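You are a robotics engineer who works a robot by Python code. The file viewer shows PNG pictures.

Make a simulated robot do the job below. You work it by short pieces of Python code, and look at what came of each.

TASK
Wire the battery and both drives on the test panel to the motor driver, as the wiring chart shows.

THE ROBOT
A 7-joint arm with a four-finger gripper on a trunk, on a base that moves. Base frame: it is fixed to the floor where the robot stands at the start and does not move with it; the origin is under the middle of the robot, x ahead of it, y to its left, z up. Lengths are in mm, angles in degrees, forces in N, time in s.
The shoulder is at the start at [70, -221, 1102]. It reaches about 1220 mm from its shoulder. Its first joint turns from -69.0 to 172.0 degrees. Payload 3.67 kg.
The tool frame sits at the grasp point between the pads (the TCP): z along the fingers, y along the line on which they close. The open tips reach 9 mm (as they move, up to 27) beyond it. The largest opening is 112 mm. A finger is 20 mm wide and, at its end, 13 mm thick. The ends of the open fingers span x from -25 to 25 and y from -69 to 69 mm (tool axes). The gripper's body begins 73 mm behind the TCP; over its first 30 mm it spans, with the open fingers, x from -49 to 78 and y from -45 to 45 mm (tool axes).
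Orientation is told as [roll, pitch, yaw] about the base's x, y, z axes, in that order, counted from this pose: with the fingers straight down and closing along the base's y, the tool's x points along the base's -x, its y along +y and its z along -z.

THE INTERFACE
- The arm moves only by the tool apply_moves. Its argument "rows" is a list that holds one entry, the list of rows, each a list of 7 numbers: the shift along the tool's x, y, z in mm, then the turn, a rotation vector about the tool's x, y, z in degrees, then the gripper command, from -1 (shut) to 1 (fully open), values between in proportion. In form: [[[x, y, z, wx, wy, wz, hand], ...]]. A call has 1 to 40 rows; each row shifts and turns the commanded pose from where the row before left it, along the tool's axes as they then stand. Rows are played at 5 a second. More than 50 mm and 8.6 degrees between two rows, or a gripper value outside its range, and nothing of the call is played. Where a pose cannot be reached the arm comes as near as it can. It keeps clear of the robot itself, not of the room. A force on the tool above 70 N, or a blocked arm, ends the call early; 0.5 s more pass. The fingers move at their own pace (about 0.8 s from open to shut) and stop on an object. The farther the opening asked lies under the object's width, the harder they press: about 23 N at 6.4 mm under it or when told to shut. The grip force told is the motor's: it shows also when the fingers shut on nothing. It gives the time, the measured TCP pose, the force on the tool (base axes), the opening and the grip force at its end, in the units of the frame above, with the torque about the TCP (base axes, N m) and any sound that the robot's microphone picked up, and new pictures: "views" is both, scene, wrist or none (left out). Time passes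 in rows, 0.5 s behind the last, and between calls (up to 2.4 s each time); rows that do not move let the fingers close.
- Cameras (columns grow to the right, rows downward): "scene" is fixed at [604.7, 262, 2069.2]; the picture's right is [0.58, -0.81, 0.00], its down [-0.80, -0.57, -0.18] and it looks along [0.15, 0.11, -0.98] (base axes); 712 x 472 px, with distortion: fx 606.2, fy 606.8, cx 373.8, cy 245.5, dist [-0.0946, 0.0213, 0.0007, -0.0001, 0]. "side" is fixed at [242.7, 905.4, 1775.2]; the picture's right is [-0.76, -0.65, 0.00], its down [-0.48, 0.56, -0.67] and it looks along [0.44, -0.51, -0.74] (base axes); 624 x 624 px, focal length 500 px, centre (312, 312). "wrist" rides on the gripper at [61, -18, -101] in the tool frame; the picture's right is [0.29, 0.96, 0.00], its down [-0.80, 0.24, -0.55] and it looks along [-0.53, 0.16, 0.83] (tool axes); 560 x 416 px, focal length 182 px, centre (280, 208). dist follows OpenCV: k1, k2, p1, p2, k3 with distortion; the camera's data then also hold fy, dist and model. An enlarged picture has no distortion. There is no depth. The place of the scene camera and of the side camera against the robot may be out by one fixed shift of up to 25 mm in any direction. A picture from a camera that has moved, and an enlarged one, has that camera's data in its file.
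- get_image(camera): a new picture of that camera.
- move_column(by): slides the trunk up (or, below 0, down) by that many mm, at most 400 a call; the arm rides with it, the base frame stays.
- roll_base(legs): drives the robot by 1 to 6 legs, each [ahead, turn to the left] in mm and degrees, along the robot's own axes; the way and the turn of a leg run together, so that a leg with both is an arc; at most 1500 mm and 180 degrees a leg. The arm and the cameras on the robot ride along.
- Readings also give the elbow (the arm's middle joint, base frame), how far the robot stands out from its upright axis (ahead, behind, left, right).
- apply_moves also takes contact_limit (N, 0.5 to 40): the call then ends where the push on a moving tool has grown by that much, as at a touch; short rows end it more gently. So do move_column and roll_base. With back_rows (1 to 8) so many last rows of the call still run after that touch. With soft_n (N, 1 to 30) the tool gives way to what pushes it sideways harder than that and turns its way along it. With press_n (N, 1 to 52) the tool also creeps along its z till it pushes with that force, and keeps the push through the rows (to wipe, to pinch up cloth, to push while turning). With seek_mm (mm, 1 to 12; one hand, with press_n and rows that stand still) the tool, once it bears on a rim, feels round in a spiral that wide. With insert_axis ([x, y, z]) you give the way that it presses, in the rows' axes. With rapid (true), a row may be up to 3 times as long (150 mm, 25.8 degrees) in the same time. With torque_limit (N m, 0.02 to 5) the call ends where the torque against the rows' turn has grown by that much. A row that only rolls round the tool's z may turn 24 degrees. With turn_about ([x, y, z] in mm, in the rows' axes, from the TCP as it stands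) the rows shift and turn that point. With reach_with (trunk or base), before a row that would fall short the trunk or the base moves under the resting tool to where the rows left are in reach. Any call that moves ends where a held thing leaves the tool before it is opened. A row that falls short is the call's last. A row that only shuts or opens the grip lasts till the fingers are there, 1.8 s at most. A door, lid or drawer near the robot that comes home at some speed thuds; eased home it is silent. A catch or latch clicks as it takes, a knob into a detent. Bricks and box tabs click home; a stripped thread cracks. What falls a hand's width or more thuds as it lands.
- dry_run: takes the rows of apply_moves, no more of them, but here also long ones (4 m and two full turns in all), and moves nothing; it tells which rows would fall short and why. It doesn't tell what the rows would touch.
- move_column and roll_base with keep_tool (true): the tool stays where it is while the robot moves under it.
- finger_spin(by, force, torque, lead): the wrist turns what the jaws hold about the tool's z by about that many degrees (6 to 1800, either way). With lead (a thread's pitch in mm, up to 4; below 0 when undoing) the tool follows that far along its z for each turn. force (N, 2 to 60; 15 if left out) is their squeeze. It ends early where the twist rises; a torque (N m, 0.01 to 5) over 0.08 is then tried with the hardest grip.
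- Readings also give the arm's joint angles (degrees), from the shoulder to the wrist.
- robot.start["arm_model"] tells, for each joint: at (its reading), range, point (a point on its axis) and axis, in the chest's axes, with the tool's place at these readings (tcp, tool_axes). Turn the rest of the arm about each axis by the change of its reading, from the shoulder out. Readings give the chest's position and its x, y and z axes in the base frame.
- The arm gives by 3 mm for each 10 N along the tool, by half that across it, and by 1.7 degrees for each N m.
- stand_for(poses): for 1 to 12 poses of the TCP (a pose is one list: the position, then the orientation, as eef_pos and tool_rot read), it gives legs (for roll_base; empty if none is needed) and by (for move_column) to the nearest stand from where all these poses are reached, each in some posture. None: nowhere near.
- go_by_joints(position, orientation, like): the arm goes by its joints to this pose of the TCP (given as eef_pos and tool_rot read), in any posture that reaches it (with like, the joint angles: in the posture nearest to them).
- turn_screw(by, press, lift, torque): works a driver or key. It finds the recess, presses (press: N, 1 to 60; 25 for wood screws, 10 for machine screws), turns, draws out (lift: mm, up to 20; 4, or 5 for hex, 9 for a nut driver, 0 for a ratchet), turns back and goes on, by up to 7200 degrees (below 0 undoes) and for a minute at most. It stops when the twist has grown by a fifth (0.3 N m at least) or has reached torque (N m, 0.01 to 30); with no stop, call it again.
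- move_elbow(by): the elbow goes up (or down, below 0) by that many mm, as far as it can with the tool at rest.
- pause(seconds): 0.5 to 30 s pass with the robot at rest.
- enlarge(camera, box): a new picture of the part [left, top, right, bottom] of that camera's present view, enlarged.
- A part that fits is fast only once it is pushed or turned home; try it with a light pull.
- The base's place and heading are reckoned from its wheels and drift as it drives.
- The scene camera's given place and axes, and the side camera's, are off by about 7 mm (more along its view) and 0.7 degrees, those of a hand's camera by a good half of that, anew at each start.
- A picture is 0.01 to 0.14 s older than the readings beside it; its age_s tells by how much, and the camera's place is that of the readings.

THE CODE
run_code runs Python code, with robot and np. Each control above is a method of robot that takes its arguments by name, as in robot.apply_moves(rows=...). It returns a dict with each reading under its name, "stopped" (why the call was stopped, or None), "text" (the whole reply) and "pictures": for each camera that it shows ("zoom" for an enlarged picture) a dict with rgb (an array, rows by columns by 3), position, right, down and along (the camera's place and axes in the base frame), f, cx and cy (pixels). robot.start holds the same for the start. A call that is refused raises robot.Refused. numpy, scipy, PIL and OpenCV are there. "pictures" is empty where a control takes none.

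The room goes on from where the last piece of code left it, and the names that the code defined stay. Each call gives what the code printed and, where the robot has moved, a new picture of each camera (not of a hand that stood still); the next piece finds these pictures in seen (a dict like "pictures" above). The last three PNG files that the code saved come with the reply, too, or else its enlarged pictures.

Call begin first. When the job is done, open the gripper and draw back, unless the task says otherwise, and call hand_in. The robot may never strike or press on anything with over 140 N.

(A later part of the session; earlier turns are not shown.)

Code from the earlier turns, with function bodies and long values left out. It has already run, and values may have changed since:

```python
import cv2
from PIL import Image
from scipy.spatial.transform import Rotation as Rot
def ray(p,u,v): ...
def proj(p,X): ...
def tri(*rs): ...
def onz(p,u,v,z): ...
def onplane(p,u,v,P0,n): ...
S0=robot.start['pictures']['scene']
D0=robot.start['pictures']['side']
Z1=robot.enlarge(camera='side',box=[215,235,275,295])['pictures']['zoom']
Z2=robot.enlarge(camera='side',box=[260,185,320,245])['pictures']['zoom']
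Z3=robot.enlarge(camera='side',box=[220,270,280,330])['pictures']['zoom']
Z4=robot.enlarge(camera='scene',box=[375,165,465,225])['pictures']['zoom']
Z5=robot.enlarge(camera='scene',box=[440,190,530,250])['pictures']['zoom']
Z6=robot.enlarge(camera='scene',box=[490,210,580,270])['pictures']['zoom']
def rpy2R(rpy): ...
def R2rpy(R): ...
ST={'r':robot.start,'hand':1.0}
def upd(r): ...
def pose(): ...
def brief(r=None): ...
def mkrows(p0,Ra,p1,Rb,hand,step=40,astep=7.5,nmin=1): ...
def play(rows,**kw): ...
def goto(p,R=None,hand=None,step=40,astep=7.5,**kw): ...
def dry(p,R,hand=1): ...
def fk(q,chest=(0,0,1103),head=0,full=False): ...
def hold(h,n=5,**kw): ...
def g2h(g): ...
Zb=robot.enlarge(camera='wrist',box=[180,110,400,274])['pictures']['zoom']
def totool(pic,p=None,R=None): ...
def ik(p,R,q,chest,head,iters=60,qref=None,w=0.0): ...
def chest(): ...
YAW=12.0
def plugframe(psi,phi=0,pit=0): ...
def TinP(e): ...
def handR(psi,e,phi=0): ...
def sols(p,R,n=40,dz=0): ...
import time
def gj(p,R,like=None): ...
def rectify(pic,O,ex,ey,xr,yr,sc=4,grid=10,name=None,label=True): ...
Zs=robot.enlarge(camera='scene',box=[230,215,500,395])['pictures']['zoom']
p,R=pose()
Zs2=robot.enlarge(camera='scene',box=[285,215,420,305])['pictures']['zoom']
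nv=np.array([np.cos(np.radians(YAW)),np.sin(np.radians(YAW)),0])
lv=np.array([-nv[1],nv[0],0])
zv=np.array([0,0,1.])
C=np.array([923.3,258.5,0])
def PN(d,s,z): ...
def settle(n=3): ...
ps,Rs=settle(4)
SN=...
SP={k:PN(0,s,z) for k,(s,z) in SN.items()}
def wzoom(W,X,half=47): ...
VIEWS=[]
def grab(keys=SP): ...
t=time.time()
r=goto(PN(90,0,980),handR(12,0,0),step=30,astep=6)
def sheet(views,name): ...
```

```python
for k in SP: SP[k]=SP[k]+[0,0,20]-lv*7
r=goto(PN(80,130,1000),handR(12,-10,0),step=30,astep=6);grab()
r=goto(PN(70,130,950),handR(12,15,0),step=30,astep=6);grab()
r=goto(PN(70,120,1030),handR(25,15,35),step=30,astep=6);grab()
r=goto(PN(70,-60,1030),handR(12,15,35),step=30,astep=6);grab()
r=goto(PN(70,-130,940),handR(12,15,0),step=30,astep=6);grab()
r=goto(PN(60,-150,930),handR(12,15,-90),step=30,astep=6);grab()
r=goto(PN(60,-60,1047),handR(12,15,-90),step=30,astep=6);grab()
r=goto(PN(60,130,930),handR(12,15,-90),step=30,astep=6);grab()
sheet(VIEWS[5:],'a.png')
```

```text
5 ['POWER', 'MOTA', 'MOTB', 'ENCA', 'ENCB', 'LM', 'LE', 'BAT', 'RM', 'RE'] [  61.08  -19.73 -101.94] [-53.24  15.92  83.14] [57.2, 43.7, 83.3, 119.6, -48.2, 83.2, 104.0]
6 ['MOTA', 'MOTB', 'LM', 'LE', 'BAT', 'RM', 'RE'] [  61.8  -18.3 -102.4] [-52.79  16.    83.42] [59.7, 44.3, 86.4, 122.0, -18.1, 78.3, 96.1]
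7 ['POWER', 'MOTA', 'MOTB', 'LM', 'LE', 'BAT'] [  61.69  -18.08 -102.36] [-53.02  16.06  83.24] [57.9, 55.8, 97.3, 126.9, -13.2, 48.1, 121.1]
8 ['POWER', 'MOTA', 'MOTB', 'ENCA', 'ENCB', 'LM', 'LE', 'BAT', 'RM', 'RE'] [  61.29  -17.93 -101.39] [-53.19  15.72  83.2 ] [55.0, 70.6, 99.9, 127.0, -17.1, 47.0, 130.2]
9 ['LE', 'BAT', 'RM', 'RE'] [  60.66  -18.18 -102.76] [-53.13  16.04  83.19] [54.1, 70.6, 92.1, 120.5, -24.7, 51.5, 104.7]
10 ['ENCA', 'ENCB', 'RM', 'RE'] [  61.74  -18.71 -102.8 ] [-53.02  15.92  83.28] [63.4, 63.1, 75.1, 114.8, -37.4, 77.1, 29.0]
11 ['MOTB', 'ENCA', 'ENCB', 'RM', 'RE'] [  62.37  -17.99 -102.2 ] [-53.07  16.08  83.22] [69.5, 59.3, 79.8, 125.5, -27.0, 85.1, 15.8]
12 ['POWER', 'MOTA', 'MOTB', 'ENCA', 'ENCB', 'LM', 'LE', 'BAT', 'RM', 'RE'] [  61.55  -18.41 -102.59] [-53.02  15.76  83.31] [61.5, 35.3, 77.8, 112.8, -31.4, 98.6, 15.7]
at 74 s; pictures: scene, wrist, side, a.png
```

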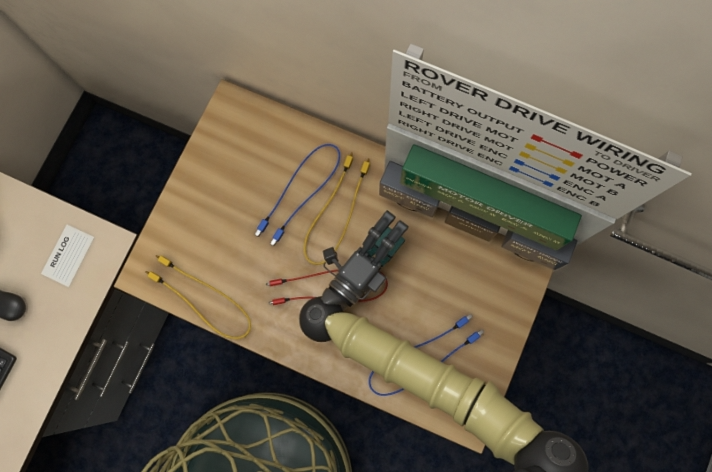

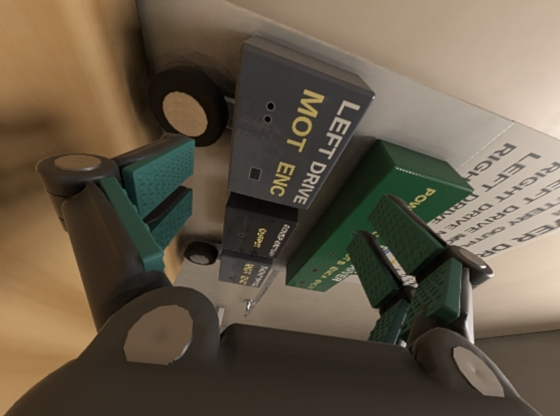

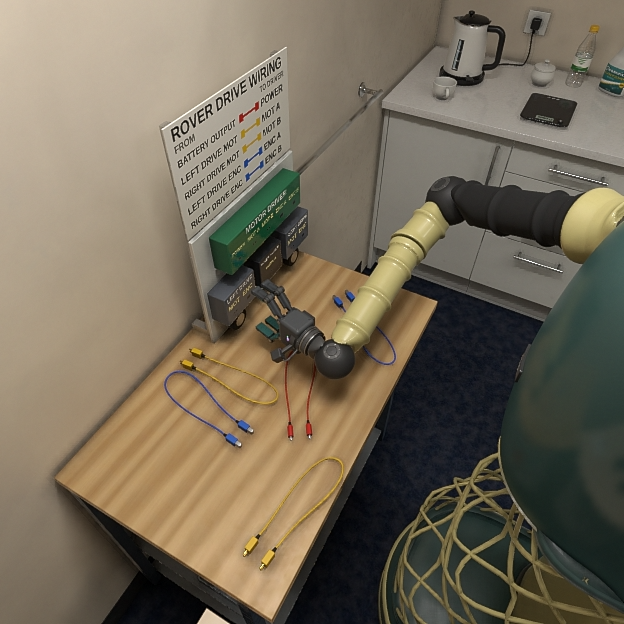

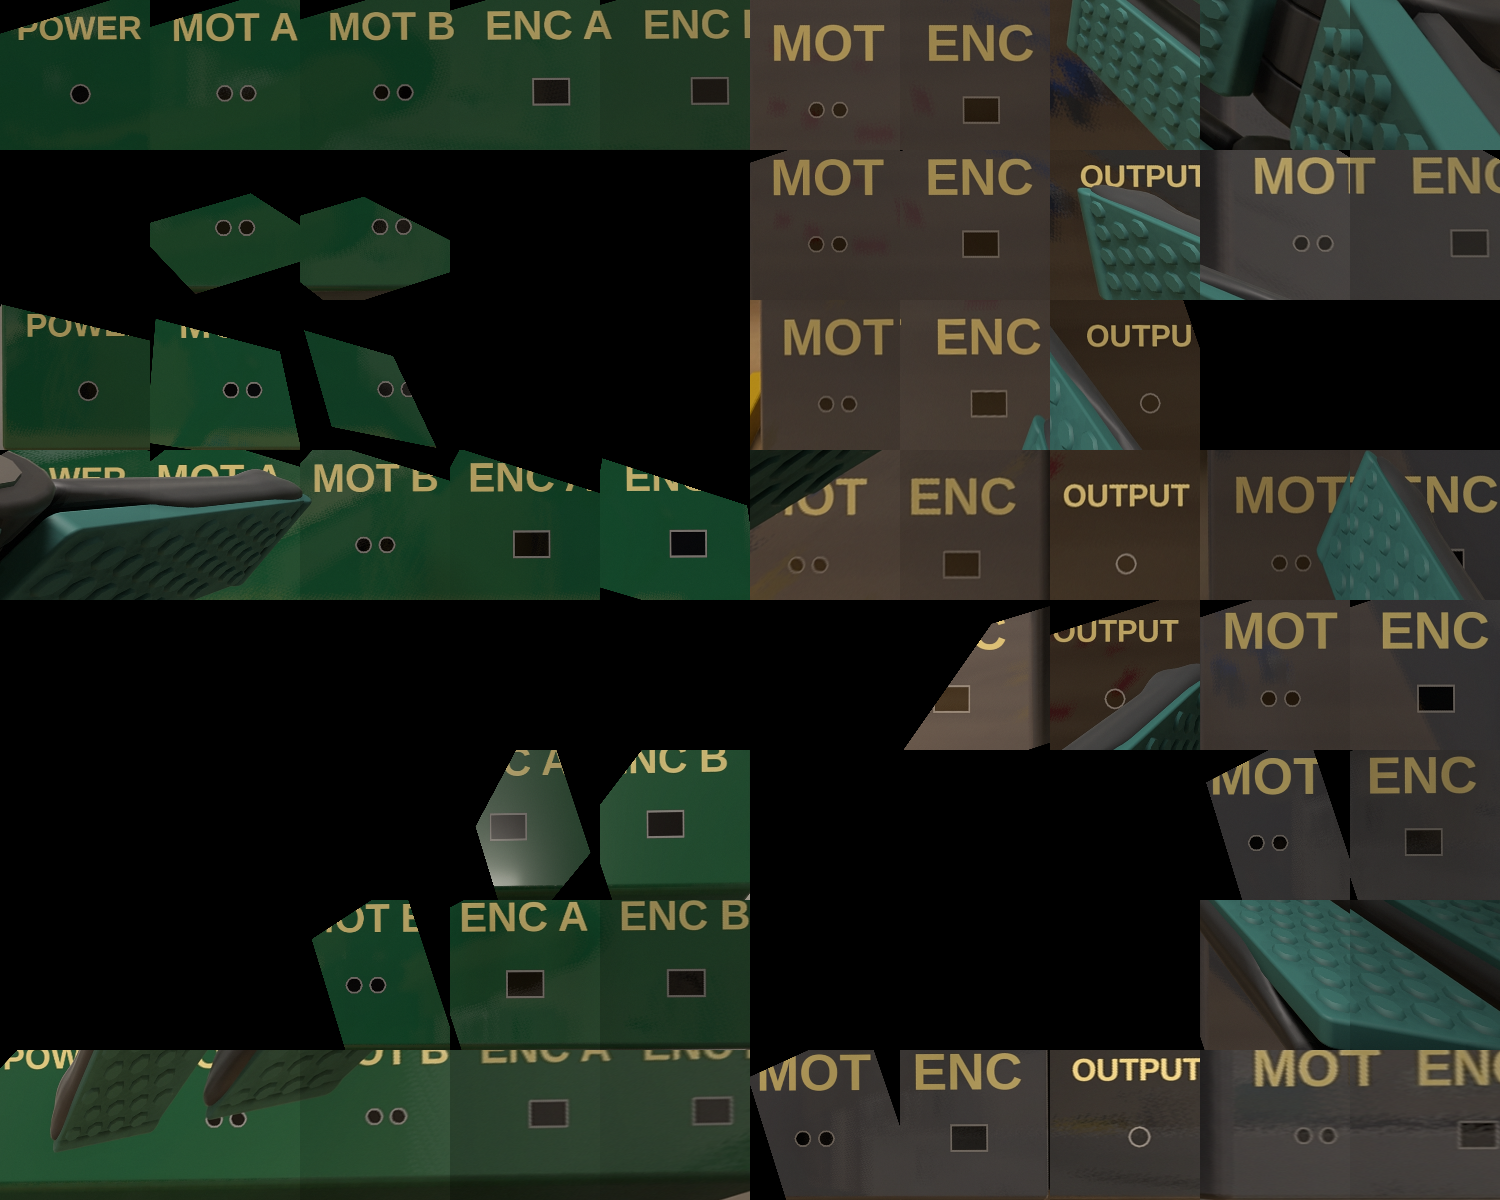

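```python
from scipy.optimize import least_squares
KIND={'POWER':'r','BAT':'r','MOTA':'y','MOTB':'y','LM':'y','RM':'y','ENCA':'b','ENCB':'b','LE':'b','RE':'b'}
SC=8
def templ(kind):
    n=24*SC+1;c=n//2;Y,X=(np.mgrid[:n,:n]-c)/SC
    if kind=='r': d=np.abs(np.hypot(X,Y)-3.7)
    elif kind=='y': d=np.minimum(np.abs(np.hypot(X-4.6,Y)-3.0),np.abs(np.hypot(X+4.6,Y)-3.0))
    else: d=np.abs(np.maximum(np.abs(X)-7.2,np.abs(Y)-5.2))
    T=np.exp(-(d/0.35)**2).astype(np.float32)
    return T[4*SC:-4*SC,2*SC:-2*SC]
TP={k:templ(k) for k in 'ryb'}
def detect(Z,X0,kind,rx=(-25,25),ry=(-32,22)):
    im=rectify(Z,X0,-lv,-zv,rx,ry,sc=SC,grid=0).astype(np.float32)
    g=im.min(2)*0.5+im[...,0]*0.5
    g=cv2.GaussianBlur(g,(0,0),1)
    th=cv2.morphologyEx(g,cv2.MORPH_TOPHAT,cv2.getStructuringElement(cv2.MORPH_ELLIPSE,(13,13)))
    T=TP[kind];m=cv2.matchTemplate(th,T,cv2.TM_CCOEFF_NORMED)
    m[~np.isfinite(m)]=0
    j,i=np.unravel_index(m.argmax(),m.shape);sc=m[j,i]
    if not(0<j<m.shape[0]-1 and 0<i<m.shape[1]-1): return None,0
    di=0.5*(m[j,i-1]-m[j,i+1])/(m[j,i-1]-2*sc+m[j,i+1]);dj=0.5*(m[j-1,i]-m[j+1,i])/(m[j-1,i]-2*sc+m[j+1,i])
    x=rx[0]+(i+di+T.shape[1]//2)/SC;y=ry[0]+(j+dj+T.shape[0]//2)/SC
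    return X0-lv*x-zv*y,sc
OBS=[]
for vi,v in enumerate(VIEWS):
    s=''
    for k,Z in v['z'].items():
        X,sc=detect(Z,SP[k],KIND[k],ry=(-20,22))
        s+=' %s:%.2f'%(k,sc)
        if sc>0.72:
            uv=proj(Z,X);OBS.append((vi,k,(uv-[Z['cx'],Z['cy']])/Z['f']))
    print(vi,s)
print(len(OBS))
```

```text
0  POWER:0.98 MOTA:0.96 MOTB:0.96 ENCA:0.89 ENCB:0.90 BAT:0.97 RM:0.97 RE:0.95
1  POWER:0.97 MOTA:0.95 MOTB:0.96 ENCA:0.95 ENCB:0.48 LM:0.91 LE:0.90 BAT:0.96 RM:0.14
2  MOTA:0.97 MOTB:0.97 ENCA:0.94 ENCB:0.95 BAT:0.98 RM:0.95 RE:0.97
3  MOTB:0.97 ENCA:0.93 ENCB:0.96 BAT:0.98 RM:0.94 RE:0.96
4  POWER:0.94 MOTA:0.98 MOTB:0.96 ENCA:0.97 ENCB:0.97 LM:0.22 LE:0.16 BAT:0.96 RM:0.91 RE:0.53
5  POWER:0.97 MOTA:0.97 MOTB:0.95 ENCA:0.96 ENCB:0.97 LM:0.97 LE:0.97 BAT:0.28 RM:0.26 RE:0.20
6  MOTA:0.97 MOTB:0.96 LM:0.96 LE:0.96 BAT:0.30 RM:0.00 RE:0.50
7  POWER:0.98 MOTA:0.97 MOTB:0.83 LM:0.97 LE:0.90 BAT:0.98
8  POWER:0.21 MOTA:0.20 MOTB:0.97 ENCA:0.96 ENCB:0.96 LM:0.93 LE:0.97 BAT:0.96 RM:0.94 RE:0.46
9  LE:0.78 BAT:0.94 RM:0.92 RE:0.97
10  ENCA:0.94 ENCB:0.95 RM:0.92 RE:0.96
11  MOTB:0.94 ENCA:0.95 ENCB:0.92 RM:0.17 RE:0.16
12  POWER:0.30 MOTA:0.72 MOTB:0.89 ENCA:0.86 ENCB:0.00 LM:0.95 LE:0.97 BAT:0.90 RM:0.58 RE:0.00
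76
at 74 s; pictures: none, as the robot has not moved
```

```python
OBS=[]
for vi,v in enumerate(VIEWS):
    for k,Z in v['z'].items():
        X,sc=detect(Z,SP[k],KIND[k],ry=(-20,22))
        if sc>0.85:
            uv=proj(Z,X);OBS.append((vi,k,(uv-[Z['cx'],Z['cy']])/Z['f']))
KS=list(SP)
def camRt(W): return np.array([W['right'],W['down'],W['along']]).T,np.array(W['position'],float)
def orth(M):
    U,_,Vt=np.linalg.svd(M);return U@Vt
Rc0=orth(np.mean([camRt(totool(v['W'],*v['pose']))[0] for v in VIEWS],0));tc0=np.array([61.,-18,-101])
def base_pose(v,mode):
    if mode=='tcp': return v['pose']
    if mode=='cam':
        Rw,tw=camRt(v['W']);R=orth(Rw)@Rc0.T;return tw-R@tc0,R
    if mode=='fk':
        r=v['r'];ca=np.array(r['chest axes']).T;p,R=fk(r['joint angles'],(0,0,0),0);return ca@p+r['chest position'],ca@R
def fit(mode,sp=0.7,sr=0.1):
    BP=[base_pose(v,mode) for v in VIEWS];nvw=len(VIEWS)
    def res(x):
        Rc=Rc0@Rot.from_rotvec(np.radians(x[:3])).as_matrix();tc=tc0+x[3:6]
        pts=x[7:37].reshape(10,3);dv=x[37:].reshape(nvw,6);out=[]
        cams=[]
        for (p,R),d in zip(BP,dv):
            R2=Rot.from_rotvec(np.radians(d[3:])).as_matrix()@R;cams.append((R2@Rc,p+d[:3]+R2@tc))
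        for vi,k,xy in OBS:
            Rw,tw=cams[vi];c=Rw.T@(pts[KS.index(k)]-tw);out+=list((c[:2]/c[2]*(1+x[6]/100)-xy)/0.0007)
        return np.r_[out,(dv[:,:3]/sp).ravel(),(dv[:,3:]/sr).ravel(),x[3:6]/10,x[6]/0.5]
    x0=np.r_[np.zeros(7),np.array([SP[k] for k in KS]).ravel(),np.zeros(6*nvw)]
    s=least_squares(res,x0);x=s.x
    dv=x[37:].reshape(nvw,6)
    sd=np.sqrt(np.diag(np.linalg.inv(s.jac.T@s.jac)))
    print(mode,'cost',round(s.cost,1),'mount',x[:7],'sd',sd[:7],'\n pose rms',np.sqrt((dv**2).mean(0)),'px rms',np.sqrt((s.fun[:2*len(OBS)]**2).mean()))
    return x
XX={m:fit(m) for m in ('tcp','cam','fk')}
for m in XX:
    pts=XX[m][7:37].reshape(10,3);print(m);print(np.c_[(pts-C)@nv,(pts-C)@lv,pts[:,2]].T)
print(XX['cam'][37:].reshape(-1,6))
```

```text
tcp cost 19.9 mount [ 0.31 -0.16  0.39 -2.12 -2.07  9.41  0.1 ] sd [0.07 0.08 0.08 0.42 0.33 0.94 0.18] 
 pose rms [0.59 0.67 0.67 0.02 0.03 0.03] px rms 0.13886523676588977
cam cost 12.5 mount [ 0.33 -0.19  0.39 -2.65 -1.83 11.5  -0.01] sd [0.07 0.08 0.08 0.42 0.33 0.94 0.18] 
 pose rms [0.64 0.38 0.43 0.03 0.02 0.02] px rms 0.10397254101021544
fk cost 15.9 mount [ 0.34 -0.14  0.32 -2.75 -2.63 10.25  0.03] sd [0.07 0.08 0.08 0.42 0.33 0.94 0.18] 
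 pose rms [0.46 0.64 0.56 0.04 0.02 0.03] px rms 0.1160726802605579
tcp
[[   4.16    3.68    3.23    2.79    2.35    4.6     4.12    3.24    2.38    1.98]
 [ 113.71   53.76   -6.22  -66.2  -126.17  156.94  100.95   -6.   -112.88 -168.79]
 [1045.41 1045.33 1045.22 1045.11 1044.99  910.53  910.45  910.29  910.16  910.08]]
cam
[[   5.25    4.8     4.39    3.97    3.53    5.52    5.1     4.34    3.63    3.26]
 [ 114.13   54.18   -5.81  -65.8  -125.77  157.37  101.41   -5.54 -112.48 -168.48]
 [1044.99 1044.88 1044.78 1044.65 1044.52  910.23  910.1   909.84  909.62  909.5 ]]
fk
[[   4.67    4.24    3.81    3.43    3.01    4.92    4.49    3.79    3.01    2.6 ]
 [ 114.03   54.08   -5.89  -65.87 -125.84  157.03  101.05   -5.89 -112.78 -168.68]
 [1044.55 1044.56 1044.56 1044.55 1044.54  909.7   909.68  909.64  909.67  909.68]]
[[-1.46 -0.17 -0.29 -0.03  0.02 -0.03]
 [-0.37 -0.23  1.04  0.   -0.03 -0.  ]
 [-0.06 -0.59 -0.14  0.02  0.01 -0.04]
 [ 0.12  0.19 -0.37  0.04  0.01  0.02]
 [ 1.25 -0.21  0.16  0.01 -0.01 -0.01]
 [ 0.19 -0.34  0.28 -0.02 -0.01 -0.03]
 [ 0.04 -0.04 -0.22  0.03  0.03  0.02]
 [-0.29  0.49  0.24  0.06  0.02  0.03]
 [-0.35  0.18  0.07 -0.01 -0.01 -0.03]
 [ 0.4  -0.09 -0.33 -0.03 -0.    0.  ]
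 [-0.53  0.2   0.55 -0.02 -0.02  0.01]
 [ 0.9   0.91 -0.45 -0.02  0.01  0.03]
 [ 0.16 -0.29 -0.55 -0.02 -0.02 -0.  ]]
at 74 s; pictures: none, as the robot has not moved
```

```python
_bp=base_pose
def base_pose(v,mode):
    if mode!='avg': return _bp(v,mode)
    a,b,c=[_bp(v,m) for m in('tcp','cam','fk')]
    pb=b[0]-b[1]@DCAM;pc=c[0]-c[1]@DFK
    return (a[0]+pb+pc)/3,orth(a[1]+b[1]+c[1]@RFK.T)
DCAM=np.mean([v['pose'][1].T@(_bp(v,'cam')[0]-v['pose'][0]) for v in VIEWS],0)
DFK=np.mean([v['pose'][1].T@(_bp(v,'fk')[0]-v['pose'][0]) for v in VIEWS],0)
RFK=orth(np.mean([v['pose'][1].T@_bp(v,'fk')[1] for v in VIEWS],0))
print(DCAM,DFK,np.degrees(Rot.from_matrix(RFK).as_rotvec()))
x=fit('avg',0.4,0.06)
RC=Rc0@Rot.from_rotvec(np.radians(x[:3])).as_matrix();TC=tc0+x[3:6];FS=1+x[6]/100
pts=x[7:37].reshape(10,3);print(np.c_[(pts-C)@nv,(pts-C)@lv,pts[:,2]].T)
SP={k:pts[i] for i,k in enumerate(KS)}
cen=pts.mean(0);_,_,Vt=np.linalg.svd(pts-cen);nn=Vt[2]*np.sign(Vt[2][0]);print(nn*100,np.degrees(np.arctan2(nn[1],nn[0])),(pts-cen)@nn)
def cal(pic,p=np.zeros(3),R=np.eye(3)):
    q=dict(pic);M=R@RC
    q['position']=p+R@TC;q['right'],q['down'],q['along']=M[:,0],M[:,1],M[:,2];q['f']=pic['f']*FS
    return q
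Zt=cal(Zb)
for uv in [(321,133),(292,181),(292,199),(353,220),(316,300),(281,230),(262,280),(270,395),(297,338)]:
    print(uv,onplane(Zt,*uv,[0,6.25,0],np.array([0,1,0])),onplane(Zt,*uv,[0,7.2,0],np.array([0,1,0])))
print(onplane(Zt,268,118,[0,-6.25,0],np.array([0,1,0])))
rectify(Zt,[0,7,0],[0,0,1],[-1,0,0],(-50,40),(-40,40),sc=10,name='a.png');
```

```text
[ 0.51 -0.54 -0.88] [ 0.3   0.21 -0.22] [-0.01 -0.   -0.01]
avg cost 21.3 mount [ 0.34 -0.15  0.38 -2.26 -2.31 10.    0.06] sd [0.05 0.05 0.05 0.31 0.21 0.56 0.16] 
 pose rms [0.33 0.43 0.37 0.02 0.02 0.02] px rms 0.16067305765815296
[[   4.66    4.22    3.8     3.4     2.97    5.07    4.61    3.81    3.      2.64]
 [ 113.92   54.     -5.99  -65.98 -125.95  157.12  101.12   -5.81 -112.69 -168.6 ]
 [1045.   1044.93 1044.86 1044.76 1044.66  910.18  910.1   909.93  909.83  909.76]]
[97.96 20.07  0.01] 11.579460702421185 [-0.03 -0.03 -0.01  0.03  0.04  0.05  0.   -0.02 -0.04  0.  ]
(321, 133) [26.53  6.25 19.06] [25.37  7.2  23.  ]
(292, 181) [ 7.2   6.25 31.28] [ 5.35  7.2  35.65]
(292, 199) [ 5.47  6.25 23.15] [ 3.57  7.2  27.23]
(353, 220) [ 26.75   6.25 -24.24] [ 25.6    7.2  -21.85]
(316, 300) [  9.12   6.25 -24.61] [  7.35   7.2  -22.23]
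(281, 230) [-4.42  6.25 22.29] [-6.68  7.2  26.34]
(262, 280) [-23.17   6.25  22.33] [-26.1    7.2   26.39]
(270, 395) [-19.41   6.25 -24.09] [-22.2   7.2 -21.7]
(297, 338) [ -1.47   6.25 -24.13] [ -3.62   7.2  -21.74]
[23.7  -6.25 28.28]
at 74 s; pictures: a.png
```

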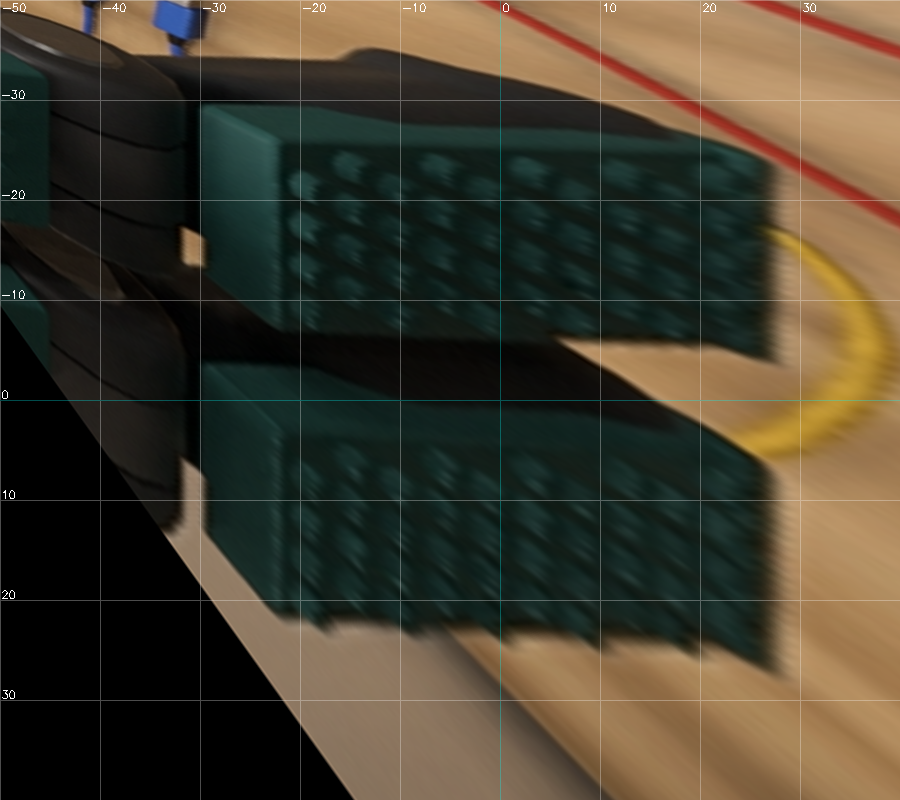

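```python
YAW=11.58
nv=np.array([np.cos(np.radians(YAW)),np.sin(np.radians(YAW)),0]);lv=np.array([-nv[1],nv[0],0])
C=cen.copy();C[2]=0;C=C+lv*((SP['MOTB']-C)@lv)
def toPN(X): X=np.array(X);return np.array([-(X-C)@nv,(X-C)@lv,X[2]])
for k in SP: print(k,toPN(SP[k]))
def look():
    upd(robot.pause(seconds=0.5))
    W=robot.get_image(camera='wrist')['pictures']['wrist']
    v={'W0':W,'W':W,'r':ST['r'],'pose':pose()}
    v['P']=base_pose(v,'avg');v['Wc']=cal(W,*v['P']);return v
def zoomat(v,X,half=47):
    Z=wzoom(v['Wc'],X,half);return None if Z is None else cal(Z,*v['P'])
r=goto(PN(120,0,980),handR(12,25,-45),step=30,astep=6)
X=np.array([779,135,812.])
LV=[]
for off,R in [((-40,0,85),handR(-5,45,0)),((-20,50,75),handR(-5,30,-50)),((-20,-50,75),handR(30,35,10))]:
    r=goto(X+off,R,step=30,astep=6);brief();v=look();v['Z']=zoomat(v,X,70);LV.append(v)
for i,v in enumerate(LV): Image.fromarray(v['Z']['rgb']).resize((1120,832),Image.BICUBIC).save('abc'[i]+'.png')
```

```text
POWER [   0.04  119.92 1045.  ]
MOTA [   0.04   59.99 1044.93]
MOTB [   0.02    0.   1044.86]
ENCA [  -0.02  -59.99 1044.76]
ENCB [  -0.03 -119.96 1044.66]
LM [ -0.06 163.11 910.18]
LE [ -0.01 107.12 910.1 ]
BAT [  0.01   0.19 909.93]
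RM [   0.03 -106.7   909.83]
RE [  -0.01 -162.61  909.76]
t 78.7 pos [738.4, 132.9, 896.0] rot [0.2, 44.9, 175.3] F [-0.1, -0.3, -0.3] T [-0.01, 0.05, 0.01] gap 112.0 gf 0.1 q [40.1, 67.4, 108.7, 134.7, 11.9, 79.7, 89.4] stop None
t 81.4 pos [760.6, 186.7, 885.8] rot [67.0, 33.8, -132.3] F [1.2, -0.6, -0.4] T [0.03, 0.01, 0.05] gap 112.0 gf 0.1 q [49.0, 48.1, 90.5, 124.1, -14.5, 114.0, 55.2] stop None
t 84.9 pos [756.1, 86.2, 886.1] rot [-16.8, 53.6, -163.6] F [-0.8, 0.6, -0.5] T [-0.02, -0.02, 0.07] gap 112.0 gf 0.2 q [46.3, 84.0, 96.2, 126.1, 0.8, 21.1, 85.3] stop None
at 85 s; pictures: scene, wrist, side, a.png, b.png, c.png
```

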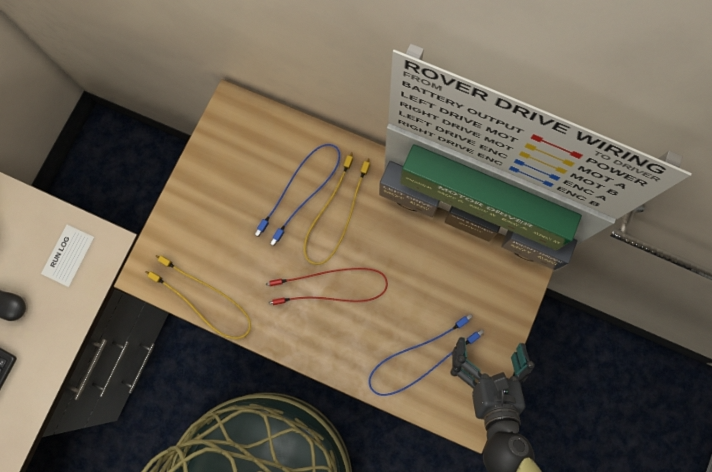

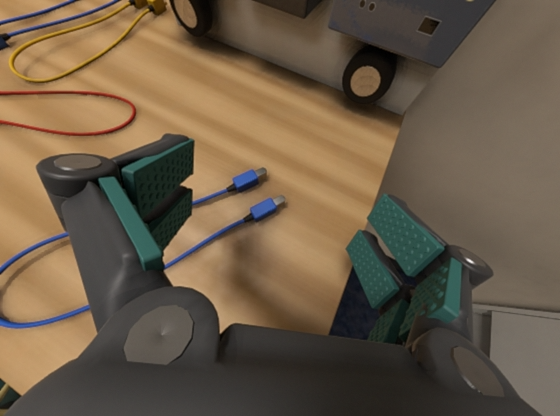

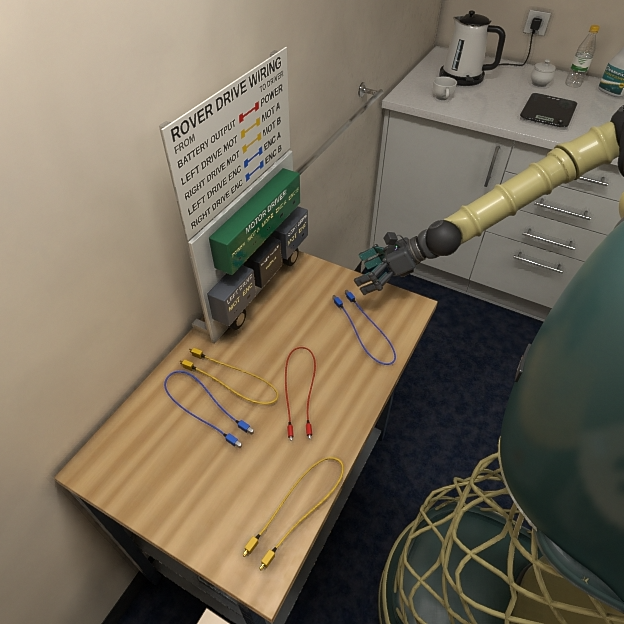

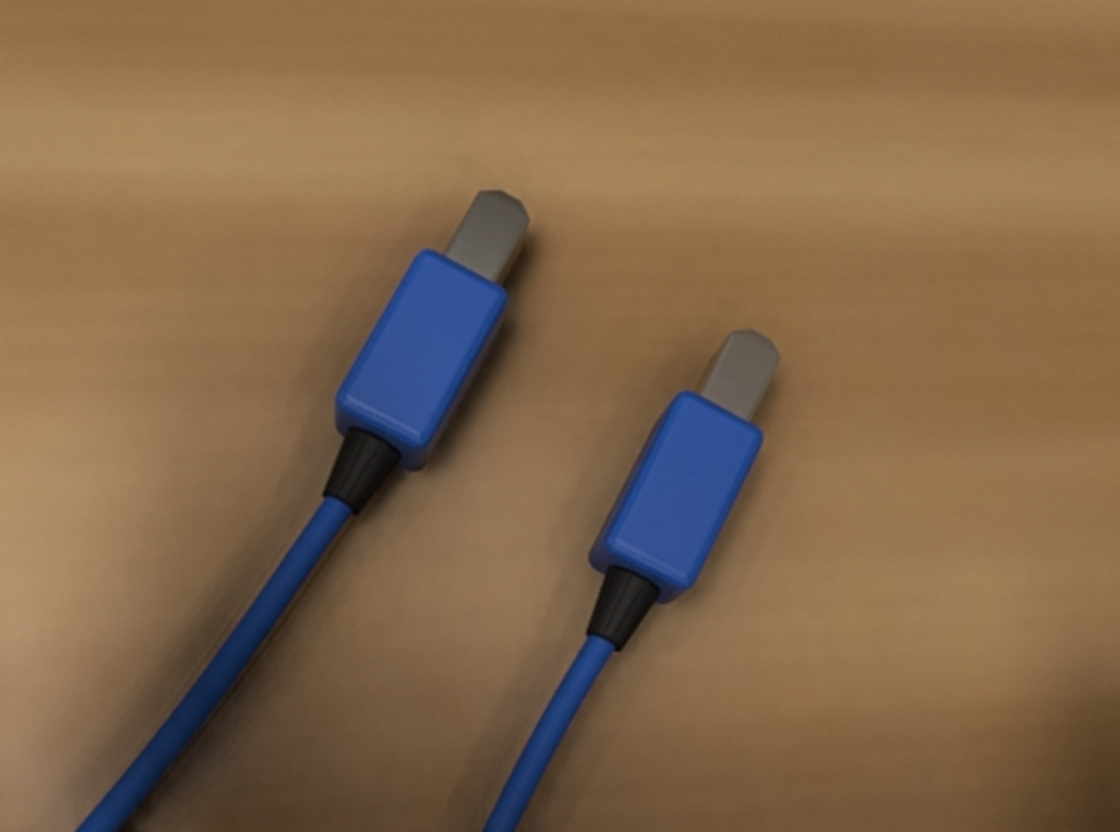

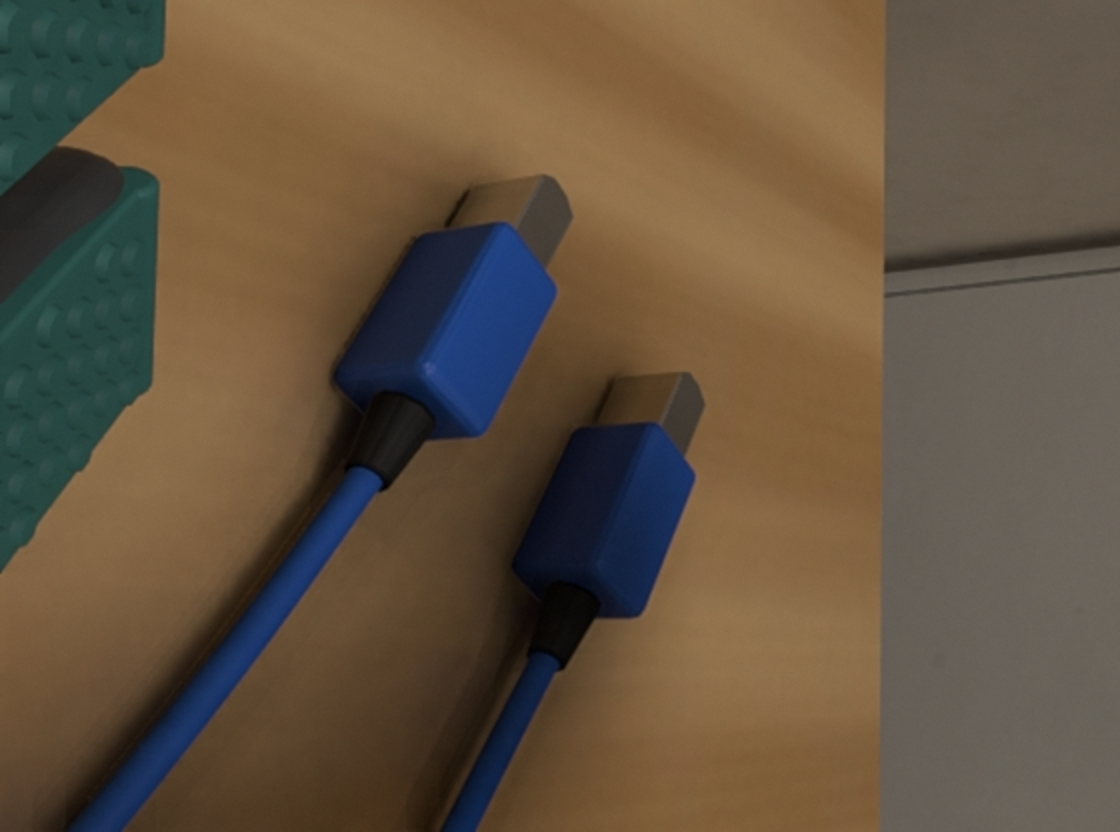

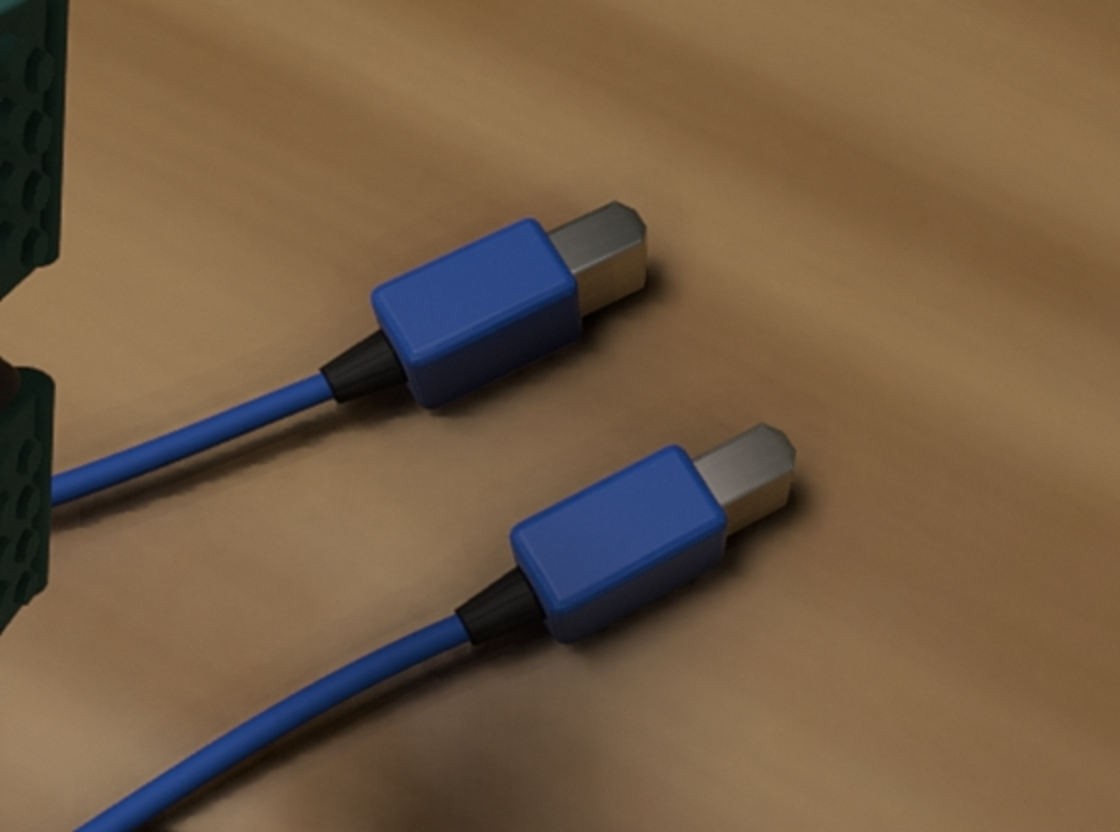

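```python
import itertools
from scipy.spatial import ConvexHull
def cmask(rgb,kind):
    im=cv2.GaussianBlur(np.ascontiguousarray(rgb),(0,0),0.8).astype(np.float32);Rr,G,B=im[...,0],im[...,1],im[...,2]
    if kind=='b': return (B>Rr*1.15+4)&(B>G*1.15+2)
    if kind=='r': return (Rr>G*2.3+5)&(Rr>B*2.0)
    if kind=='y': return (B<G*0.36)&(G>Rr*0.62)&(Rr>45)&(Rr>G)
def projN(p,X):
    d=np.asarray(X)-p['position'];z=d@p['along']
    return np.c_[p['cx']+p['f']*(d@p['right'])/z,p['cy']+(p.get('fy') or p['f'])*(d@p['down'])/z]
def contour_near(Z,X,kind,op=0):
    m=cmask(Z['rgb'],kind).astype(np.uint8)
    if op: m=cv2.morphologyEx(m,cv2.MORPH_OPEN,cv2.getStructuringElement(cv2.MORPH_ELLIPSE,(op,op)))
    n,lab,st,ce=cv2.connectedComponentsWithStats(m);uv=proj(Z,X)
    pxmm=Z['f']/((np.array(X)-Z['position'])@Z['along'])
    best=None
    for i in range(1,n):
        if st[i,4]<60*pxmm**2: continue
        dt=cv2.distanceTransform((lab==i).astype(np.uint8),cv2.DIST_L2,3).max()
        if dt<3.3*pxmm: continue
        d=np.linalg.norm(ce[i]-uv)
        if best is None or d<best[0]: best=(d,i)
    if best is None: return None
    mm=cv2.resize((lab==best[1]).astype(np.float32),None,fx=3,fy=3,interpolation=cv2.INTER_LINEAR)>0.5
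    c=max(cv2.findContours(mm.astype(np.uint8),cv2.RETR_EXTERNAL,cv2.CHAIN_APPROX_NONE)[0],key=len)[:,0,:]
    c=(c+0.5)/3
    c=c[(c[:,0]>2)&(c[:,1]>2)&(c[:,0]<m.shape[1]-2)&(c[:,1]<m.shape[0]-2)]
    return c[::max(1,len(c)//150)]
SG=np.array(list(itertools.product([-1,1],repeat=3)),float)
def bodypts(kind,dims):
    L,Wd,H=dims
    if kind=='r':
        a=np.radians(np.arange(16)*22.5);r=0.5
        return np.array([[s*(L/2-r),(Wd/2-r)*np.cos(t),(Wd/2-r)*np.sin(t)] for s in(-1,1) for t in a]),r
    r=1.2;return SG*(np.array([L,Wd,H])/2-r),r
def hulldist(Z,c,P,r):
    uv=projN(Z,P);pxmm=Z['f']/((P.mean(0)-Z['position'])@Z['along'])
    h=ConvexHull(uv);V=uv[h.vertices];A=V;B=np.roll(V,-1,0);E=B-A
    t=np.clip(((c[:,None]-A)*E).sum(2)/(E*E).sum(1),0,1)
    d=np.linalg.norm(c[:,None]-A-t[...,None]*E,axis=2).min(1)
    ins=(c@h.equations[:,:2].T+h.equations[:,2]).max(1)<0
    return np.where(ins,-d,d)/pxmm-r
def fitplug(Zs,X0,psi0,kind,dims,free,z=None,op=0,phi0=0):
    cs=[contour_near(Z,X0,kind,op) for Z in Zs]
    full=np.r_[X0,psi0,phi0,0,dims].astype(float)
    if z is not None: full[2]=z
    idx=[['x','y','z','psi','phi','pit','L','W','H'].index(f) for f in free]
    def res(x):
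        f=full.copy();f[idx]=x;P,r=bodypts(kind,f[6:9]);P=P@plugframe(f[3],f[4],f[5]).T+f[:3]
        return np.concatenate([hulldist(Z,c,P,r) for Z,c in zip(Zs,cs) if c is not None])
    s=least_squares(res,full[idx],loss='soft_l1',f_scale=0.5,diff_step=None,x_scale=1.0)
    s=least_squares(res,s.x,loss='cauchy',f_scale=0.15)
    full[idx]=s.x
    return full,np.median(np.abs(s.fun))
Zs=[v['Z'] for v in LV]
for uv in [(210,175),(337,247)]:
    X0=onz(Zs[0],*uv,815)
    print(X0,*fitplug(Zs,X0,-20,'b',[25,14,18],['x','y','z','psi','L','W','H']))
    print(X0,*fitplug(Zs,X0,-20,'b',[25,14,18],['x','y','z','psi','phi','pit','L','W','H']))
# blade tip
print(tri(ray(Zs[0],503/2,191/2),ray(Zs[1],553/2,180/2),ray(Zs[2],634/2,209/2)))
```

```text
[783.32 154.66 815.  ] [784.21 154.57 809.01 -19.39   0.     0.    24.77  12.95  15.31] 0.13564419023000662
[783.32 154.66 815.  ] [784.27 154.53 809.09 -19.29   3.47   0.28  24.88  13.79  14.15] 0.12383996288003762
[769.54 118.13 815.  ] [771.17 116.64 808.61 -19.41   0.     0.    25.27  14.25  13.77] 0.1580235661656626
[769.54 118.13 815.  ] [771.15 117.93 809.83 -19.19  16.85  -0.53  24.58  13.49  15.02] 0.13420093832271052
(array([808.8 , 147.2 , 813.67]), [np.float64(0.3872291491953476), np.float64(0.49676079345495255), np.float64(0.6150180355201748)])
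at 85 s; pictures: none, as the robot has not moved
```

```python
def overlay(Z,kind,f,c=None,sc=1.5,tipl=None):
    im=cv2.resize(np.ascontiguousarray(Z['rgb']),None,fx=sc,fy=sc,interpolation=cv2.INTER_CUBIC)
    im=(255*(im/255.)**0.7).astype(np.uint8)
    Rp=plugframe(*f[3:6]);P=SG*np.array(f[6:9])/2@Rp.T+f[:3];uv=projN(Z,P)*sc-0.5
    for i in range(8):
        for j in range(i):
            if np.abs(SG[i]-SG[j]).sum()==2: cv2.line(im,tuple((uv[i]*8).astype(int)),tuple((uv[j]*8).astype(int)),(0,255,0),1,cv2.LINE_AA,3)
    if c is not None:
        for p in c: cv2.circle(im,tuple((p*sc).astype(int)),1,(255,0,255),-1)
    return im
X0=onz(Zs[0],210,175,815)
f,_=fitplug(Zs,X0,-20,'b',[25,14,18],['x','y','z','psi','L','W','H'])
Image.fromarray(np.vstack([np.hstack([overlay(Z,'b',f,contour_near(Z,X0,'b'),2)[120:560,280:720] for Z in Zs])])).save('a.png')
print(Zs[1]['rgb'][150,200],Zs[1]['rgb'][250,285],Zs[2]['rgb'][180,250],Zs[2]['rgb'][190,230],Zs[2]['rgb'][185,185])
```

```text
[25 30 49] [16 19 35] [20 19 27] [19 19 28] [28 26 25]
at 85 s; pictures: a.png
```

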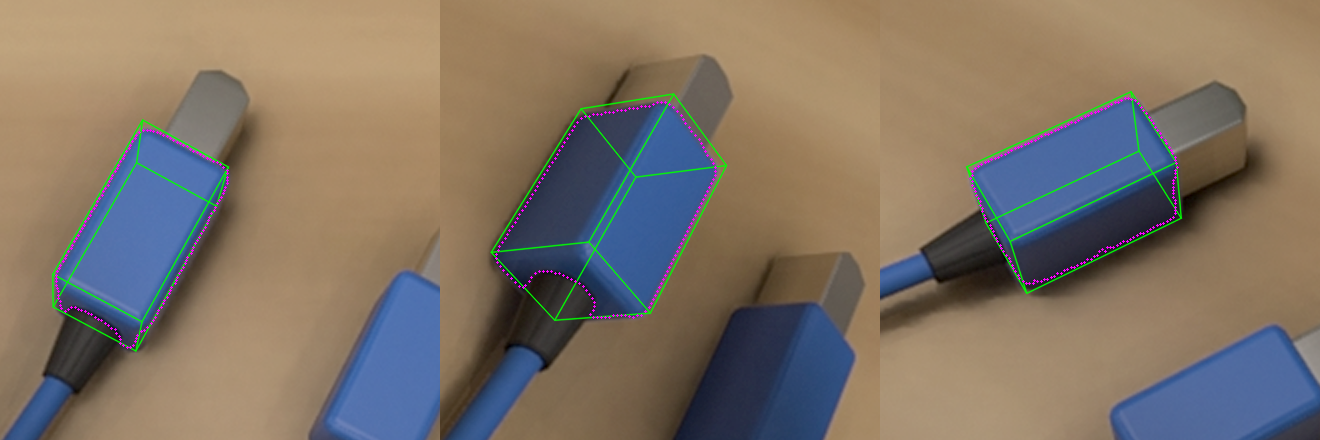

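```python
def cmask(rgb,kind):
    im=cv2.GaussianBlur(np.ascontiguousarray(rgb).astype(np.float32),(0,0),1.0);Rr,G,B=im[...,0],im[...,1],im[...,2]
    if kind=='b': return (B>Rr*1.04+0.5)&(B>G*1.1+0.5)
    if kind=='r': return (Rr>G*2.0+3)&(Rr>B*2.0)
    if kind=='y': return (B<G*0.40)&(G>Rr*0.62)&(Rr>35)&(Rr>G)
for uv in [(210,175),(337,247)]:
    X0=onz(Zs[0],*uv,815)
    f,e=fitplug(Zs,X0,-20,'b',[25,13,17],['x','y','z','psi','L','W','H']);print(f,e)
Image.fromarray(np.vstack([np.hstack([overlay(Z,'b',f,contour_near(Z,X0,'b'),2)[300:740,450:890] for Z in Zs])])).save('a.png')
# table height from the wood grain of two views
best=[]
for z in np.arange(795,806,0.5):
    ims=[cv2.GaussianBlur(rectify(Z,[0,0,z],[1,0,0],[0,1,0],(815,850),(105,175),sc=3,grid=0)[...,0].astype(np.float32),(0,0),2) for Z in Zs]
    print(z,round(np.corrcoef(ims[0].ravel(),ims[1].ravel())[0,1],3),round(np.corrcoef(ims[2].ravel(),ims[1].ravel())[0,1],3),end=' | ')
```

```text
[784.11 154.54 808.93 -19.58   0.     0.    25.17  13.22  15.45] 0.11459011149833032
[770.96 116.66 808.45 -19.19   0.     0.    25.34  12.75  15.39] 0.21309629894116244
795.0 0.487 0.302 | 795.5 0.499 0.312 | 796.0 0.512 0.321 | 796.5 0.525 0.33 | 797.0 0.538 0.338 | 797.5 0.551 0.346 | 798.0 0.564 0.353 | 798.5 0.578 0.36 | 799.0 0.591 0.366 | 799.5 0.604 0.372 | 800.0 0.617 0.377 | 800.5 0.63 0.381 | 801.0 0.642 0.381 | 801.5 0.654 0.376 | 802.0 0.664 0.365 | 802.5 0.674 0.354 | 803.0 0.682 0.339 | 803.5 0.689 0.321 | 804.0 0.695 0.303 | 804.5 0.701 0.287 | 805.0 0.705 0.274 | 805.5 0.708 0.264 |
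at 85 s; pictures: a.png
```

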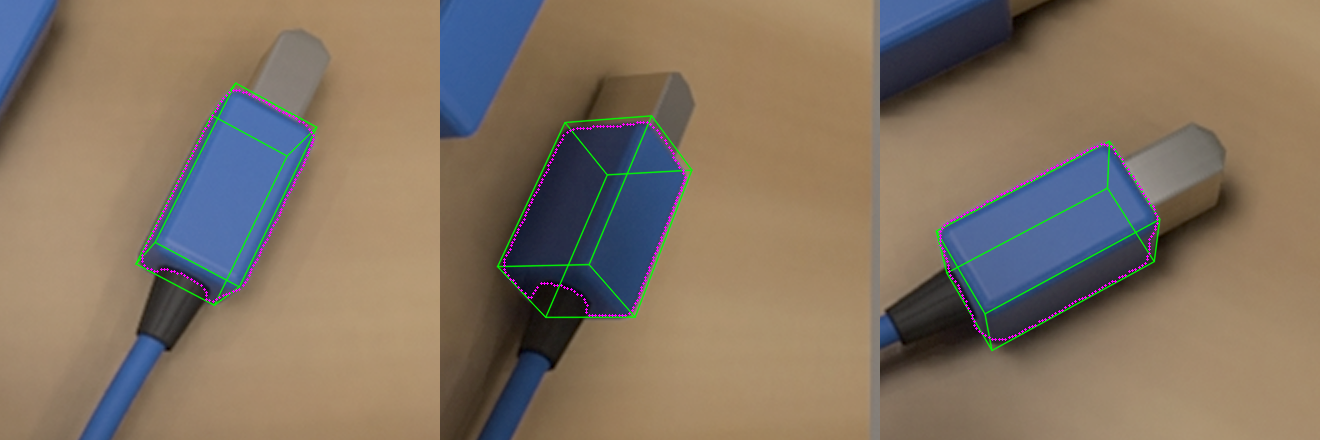

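```python
ZT=800.5
b3=np.array([784.1,154.5,808.7]);b4=np.array([771.0,116.7,808.7])
def nrm(Z,u,v): return np.array([(u-Z['cx'])/Z['f'],(v-Z['cy'])/(Z.get('fy') or Z['f'])])
def mid(Z,a,b): return (nrm(Z,*a)+nrm(Z,*b))/2
corr={'scene':[(SP['POWER'],nrm(Z4,338,181)),(SP['MOTA'],mid(Z4,(565,276),(602,292))),(SP['MOTB'],mid(Z5,(296,185),(333,200))),(SP['ENCA'],nrm(Z6,167,141)),(SP['ENCB'],nrm(Z6,413,245)),(SP['LM'],mid(Z4,(128,258),(160,272))),(SP['LE'],nrm(Z4,346,351)),(SP['BAT'],nrm(Z5,222,319)),(SP['RE'],nrm(Z6,424,416))],
 'side':[(SP['POWER'],nrm(Z1,260,243)),(SP['MOTA'],mid(Z1,(402,95),(424,72))),(SP['MOTB'],mid(Z2,(79,464),(100,441))),(SP['ENCA'],nrm(Z2,225,313)),(SP['ENCB'],nrm(Z2,353,179)),(SP['LM'],mid(Z3,(153,443),(175,418))),(SP['LE'],nrm(Z3,300,276)),(SP['BAT'],nrm(Z1,591,366)),(SP['RE'],nrm(Z2,447,517))]}
r=goto(PN(200,-250,1000),handR(12,25,0),step=40,astep=7)
for cam,box in(('scene',[430,295,505,345]),('side',[315,270,375,330])):
    Z=robot.enlarge(camera=cam,box=box)['pictures']['zoom']
    m=cmask(Z['rgb'],'b').astype(np.uint8);m=cv2.morphologyEx(m,cv2.MORPH_OPEN,np.ones((25,25),np.uint8))
    n,lab,st,ce=cv2.connectedComponentsWithStats(m);ce=sorted([c for c,s in zip(ce[1:],st[1:]) if s[4]>2000],key=lambda c:c[0]);print(cam,ce)
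    corr[cam]+=[(b3,nrm(Z,*(ce[0]+.5))),(b4,nrm(Z,*(ce[1]+.5)))]
FIX={}
for cam,P0 in(('scene',S0),('side',D0)):
    Rw,tw=camRt(P0);Rw=orth(Rw)
    def res(x):
        R=Rot.from_rotvec(np.radians(x[:3])).as_matrix()@Rw;t=tw+x[3:]
        o=[]
        for X,xy in corr[cam]:
            c=R.T@(X-t);o+=list((c[:2]/c[2]-xy)/0.0003)
        return np.r_[o,x[:3]/1.0,x[3:]/20]
    s=least_squares(res,np.zeros(6));print(cam,s.x,np.abs(s.fun[:-6]).max())
    FIX[cam]=(Rot.from_rotvec(np.radians(s.x[:3])).as_matrix()@Rw,tw+s.x[3:])
def calf(pic,cam):
    q=dict(pic);M,t=FIX[cam];q['position']=t;q['right'],q['down'],q['along']=M[:,0],M[:,1],M[:,2];return q
def fzoom(cam,X,half):
    P0=calf(S0 if cam=='scene' else D0,cam);u,v=proj(P0,X);H,Wd=P0['rgb'].shape[:2]
    hh=int(round(half*H/Wd));l=int(np.clip(u-half,0,Wd-2*half));t=int(np.clip(v-hh,0,H-2*hh))
    return calf(robot.enlarge(camera=cam,box=[l,t,l+2*half,t+2*hh])['pictures']['zoom'],cam)
def tmap(name='a.png',cam='scene',sr=(-660,260),dr=(-110,440),sc=1.4):
    # columns: -s (to the right), rows: d (before the face)
    Z=fzoom(cam,PN(160,200,ZT),255 if cam=='scene' else 230)
    return rectify(Z,PN(0,0,ZT+6),-lv,-nv,sr,dr,sc=sc,grid=50,name=name)
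tmap();
```

```text
scene [array([304.58, 256.33]), array([412.83, 404.05])]
side [array([239.36, 331.17]), array([368.03, 275.59]), array([566.85,  32.8 ])]
scene [ 0.26 -0.38 -0.2   3.4  -4.24 17.63] 0.7040553563473588
side [ 0.01  0.07 -0.36 -1.04 -0.71 22.32] 0.900106442034467
at 87 s; pictures: scene, wrist, side, a.png
```

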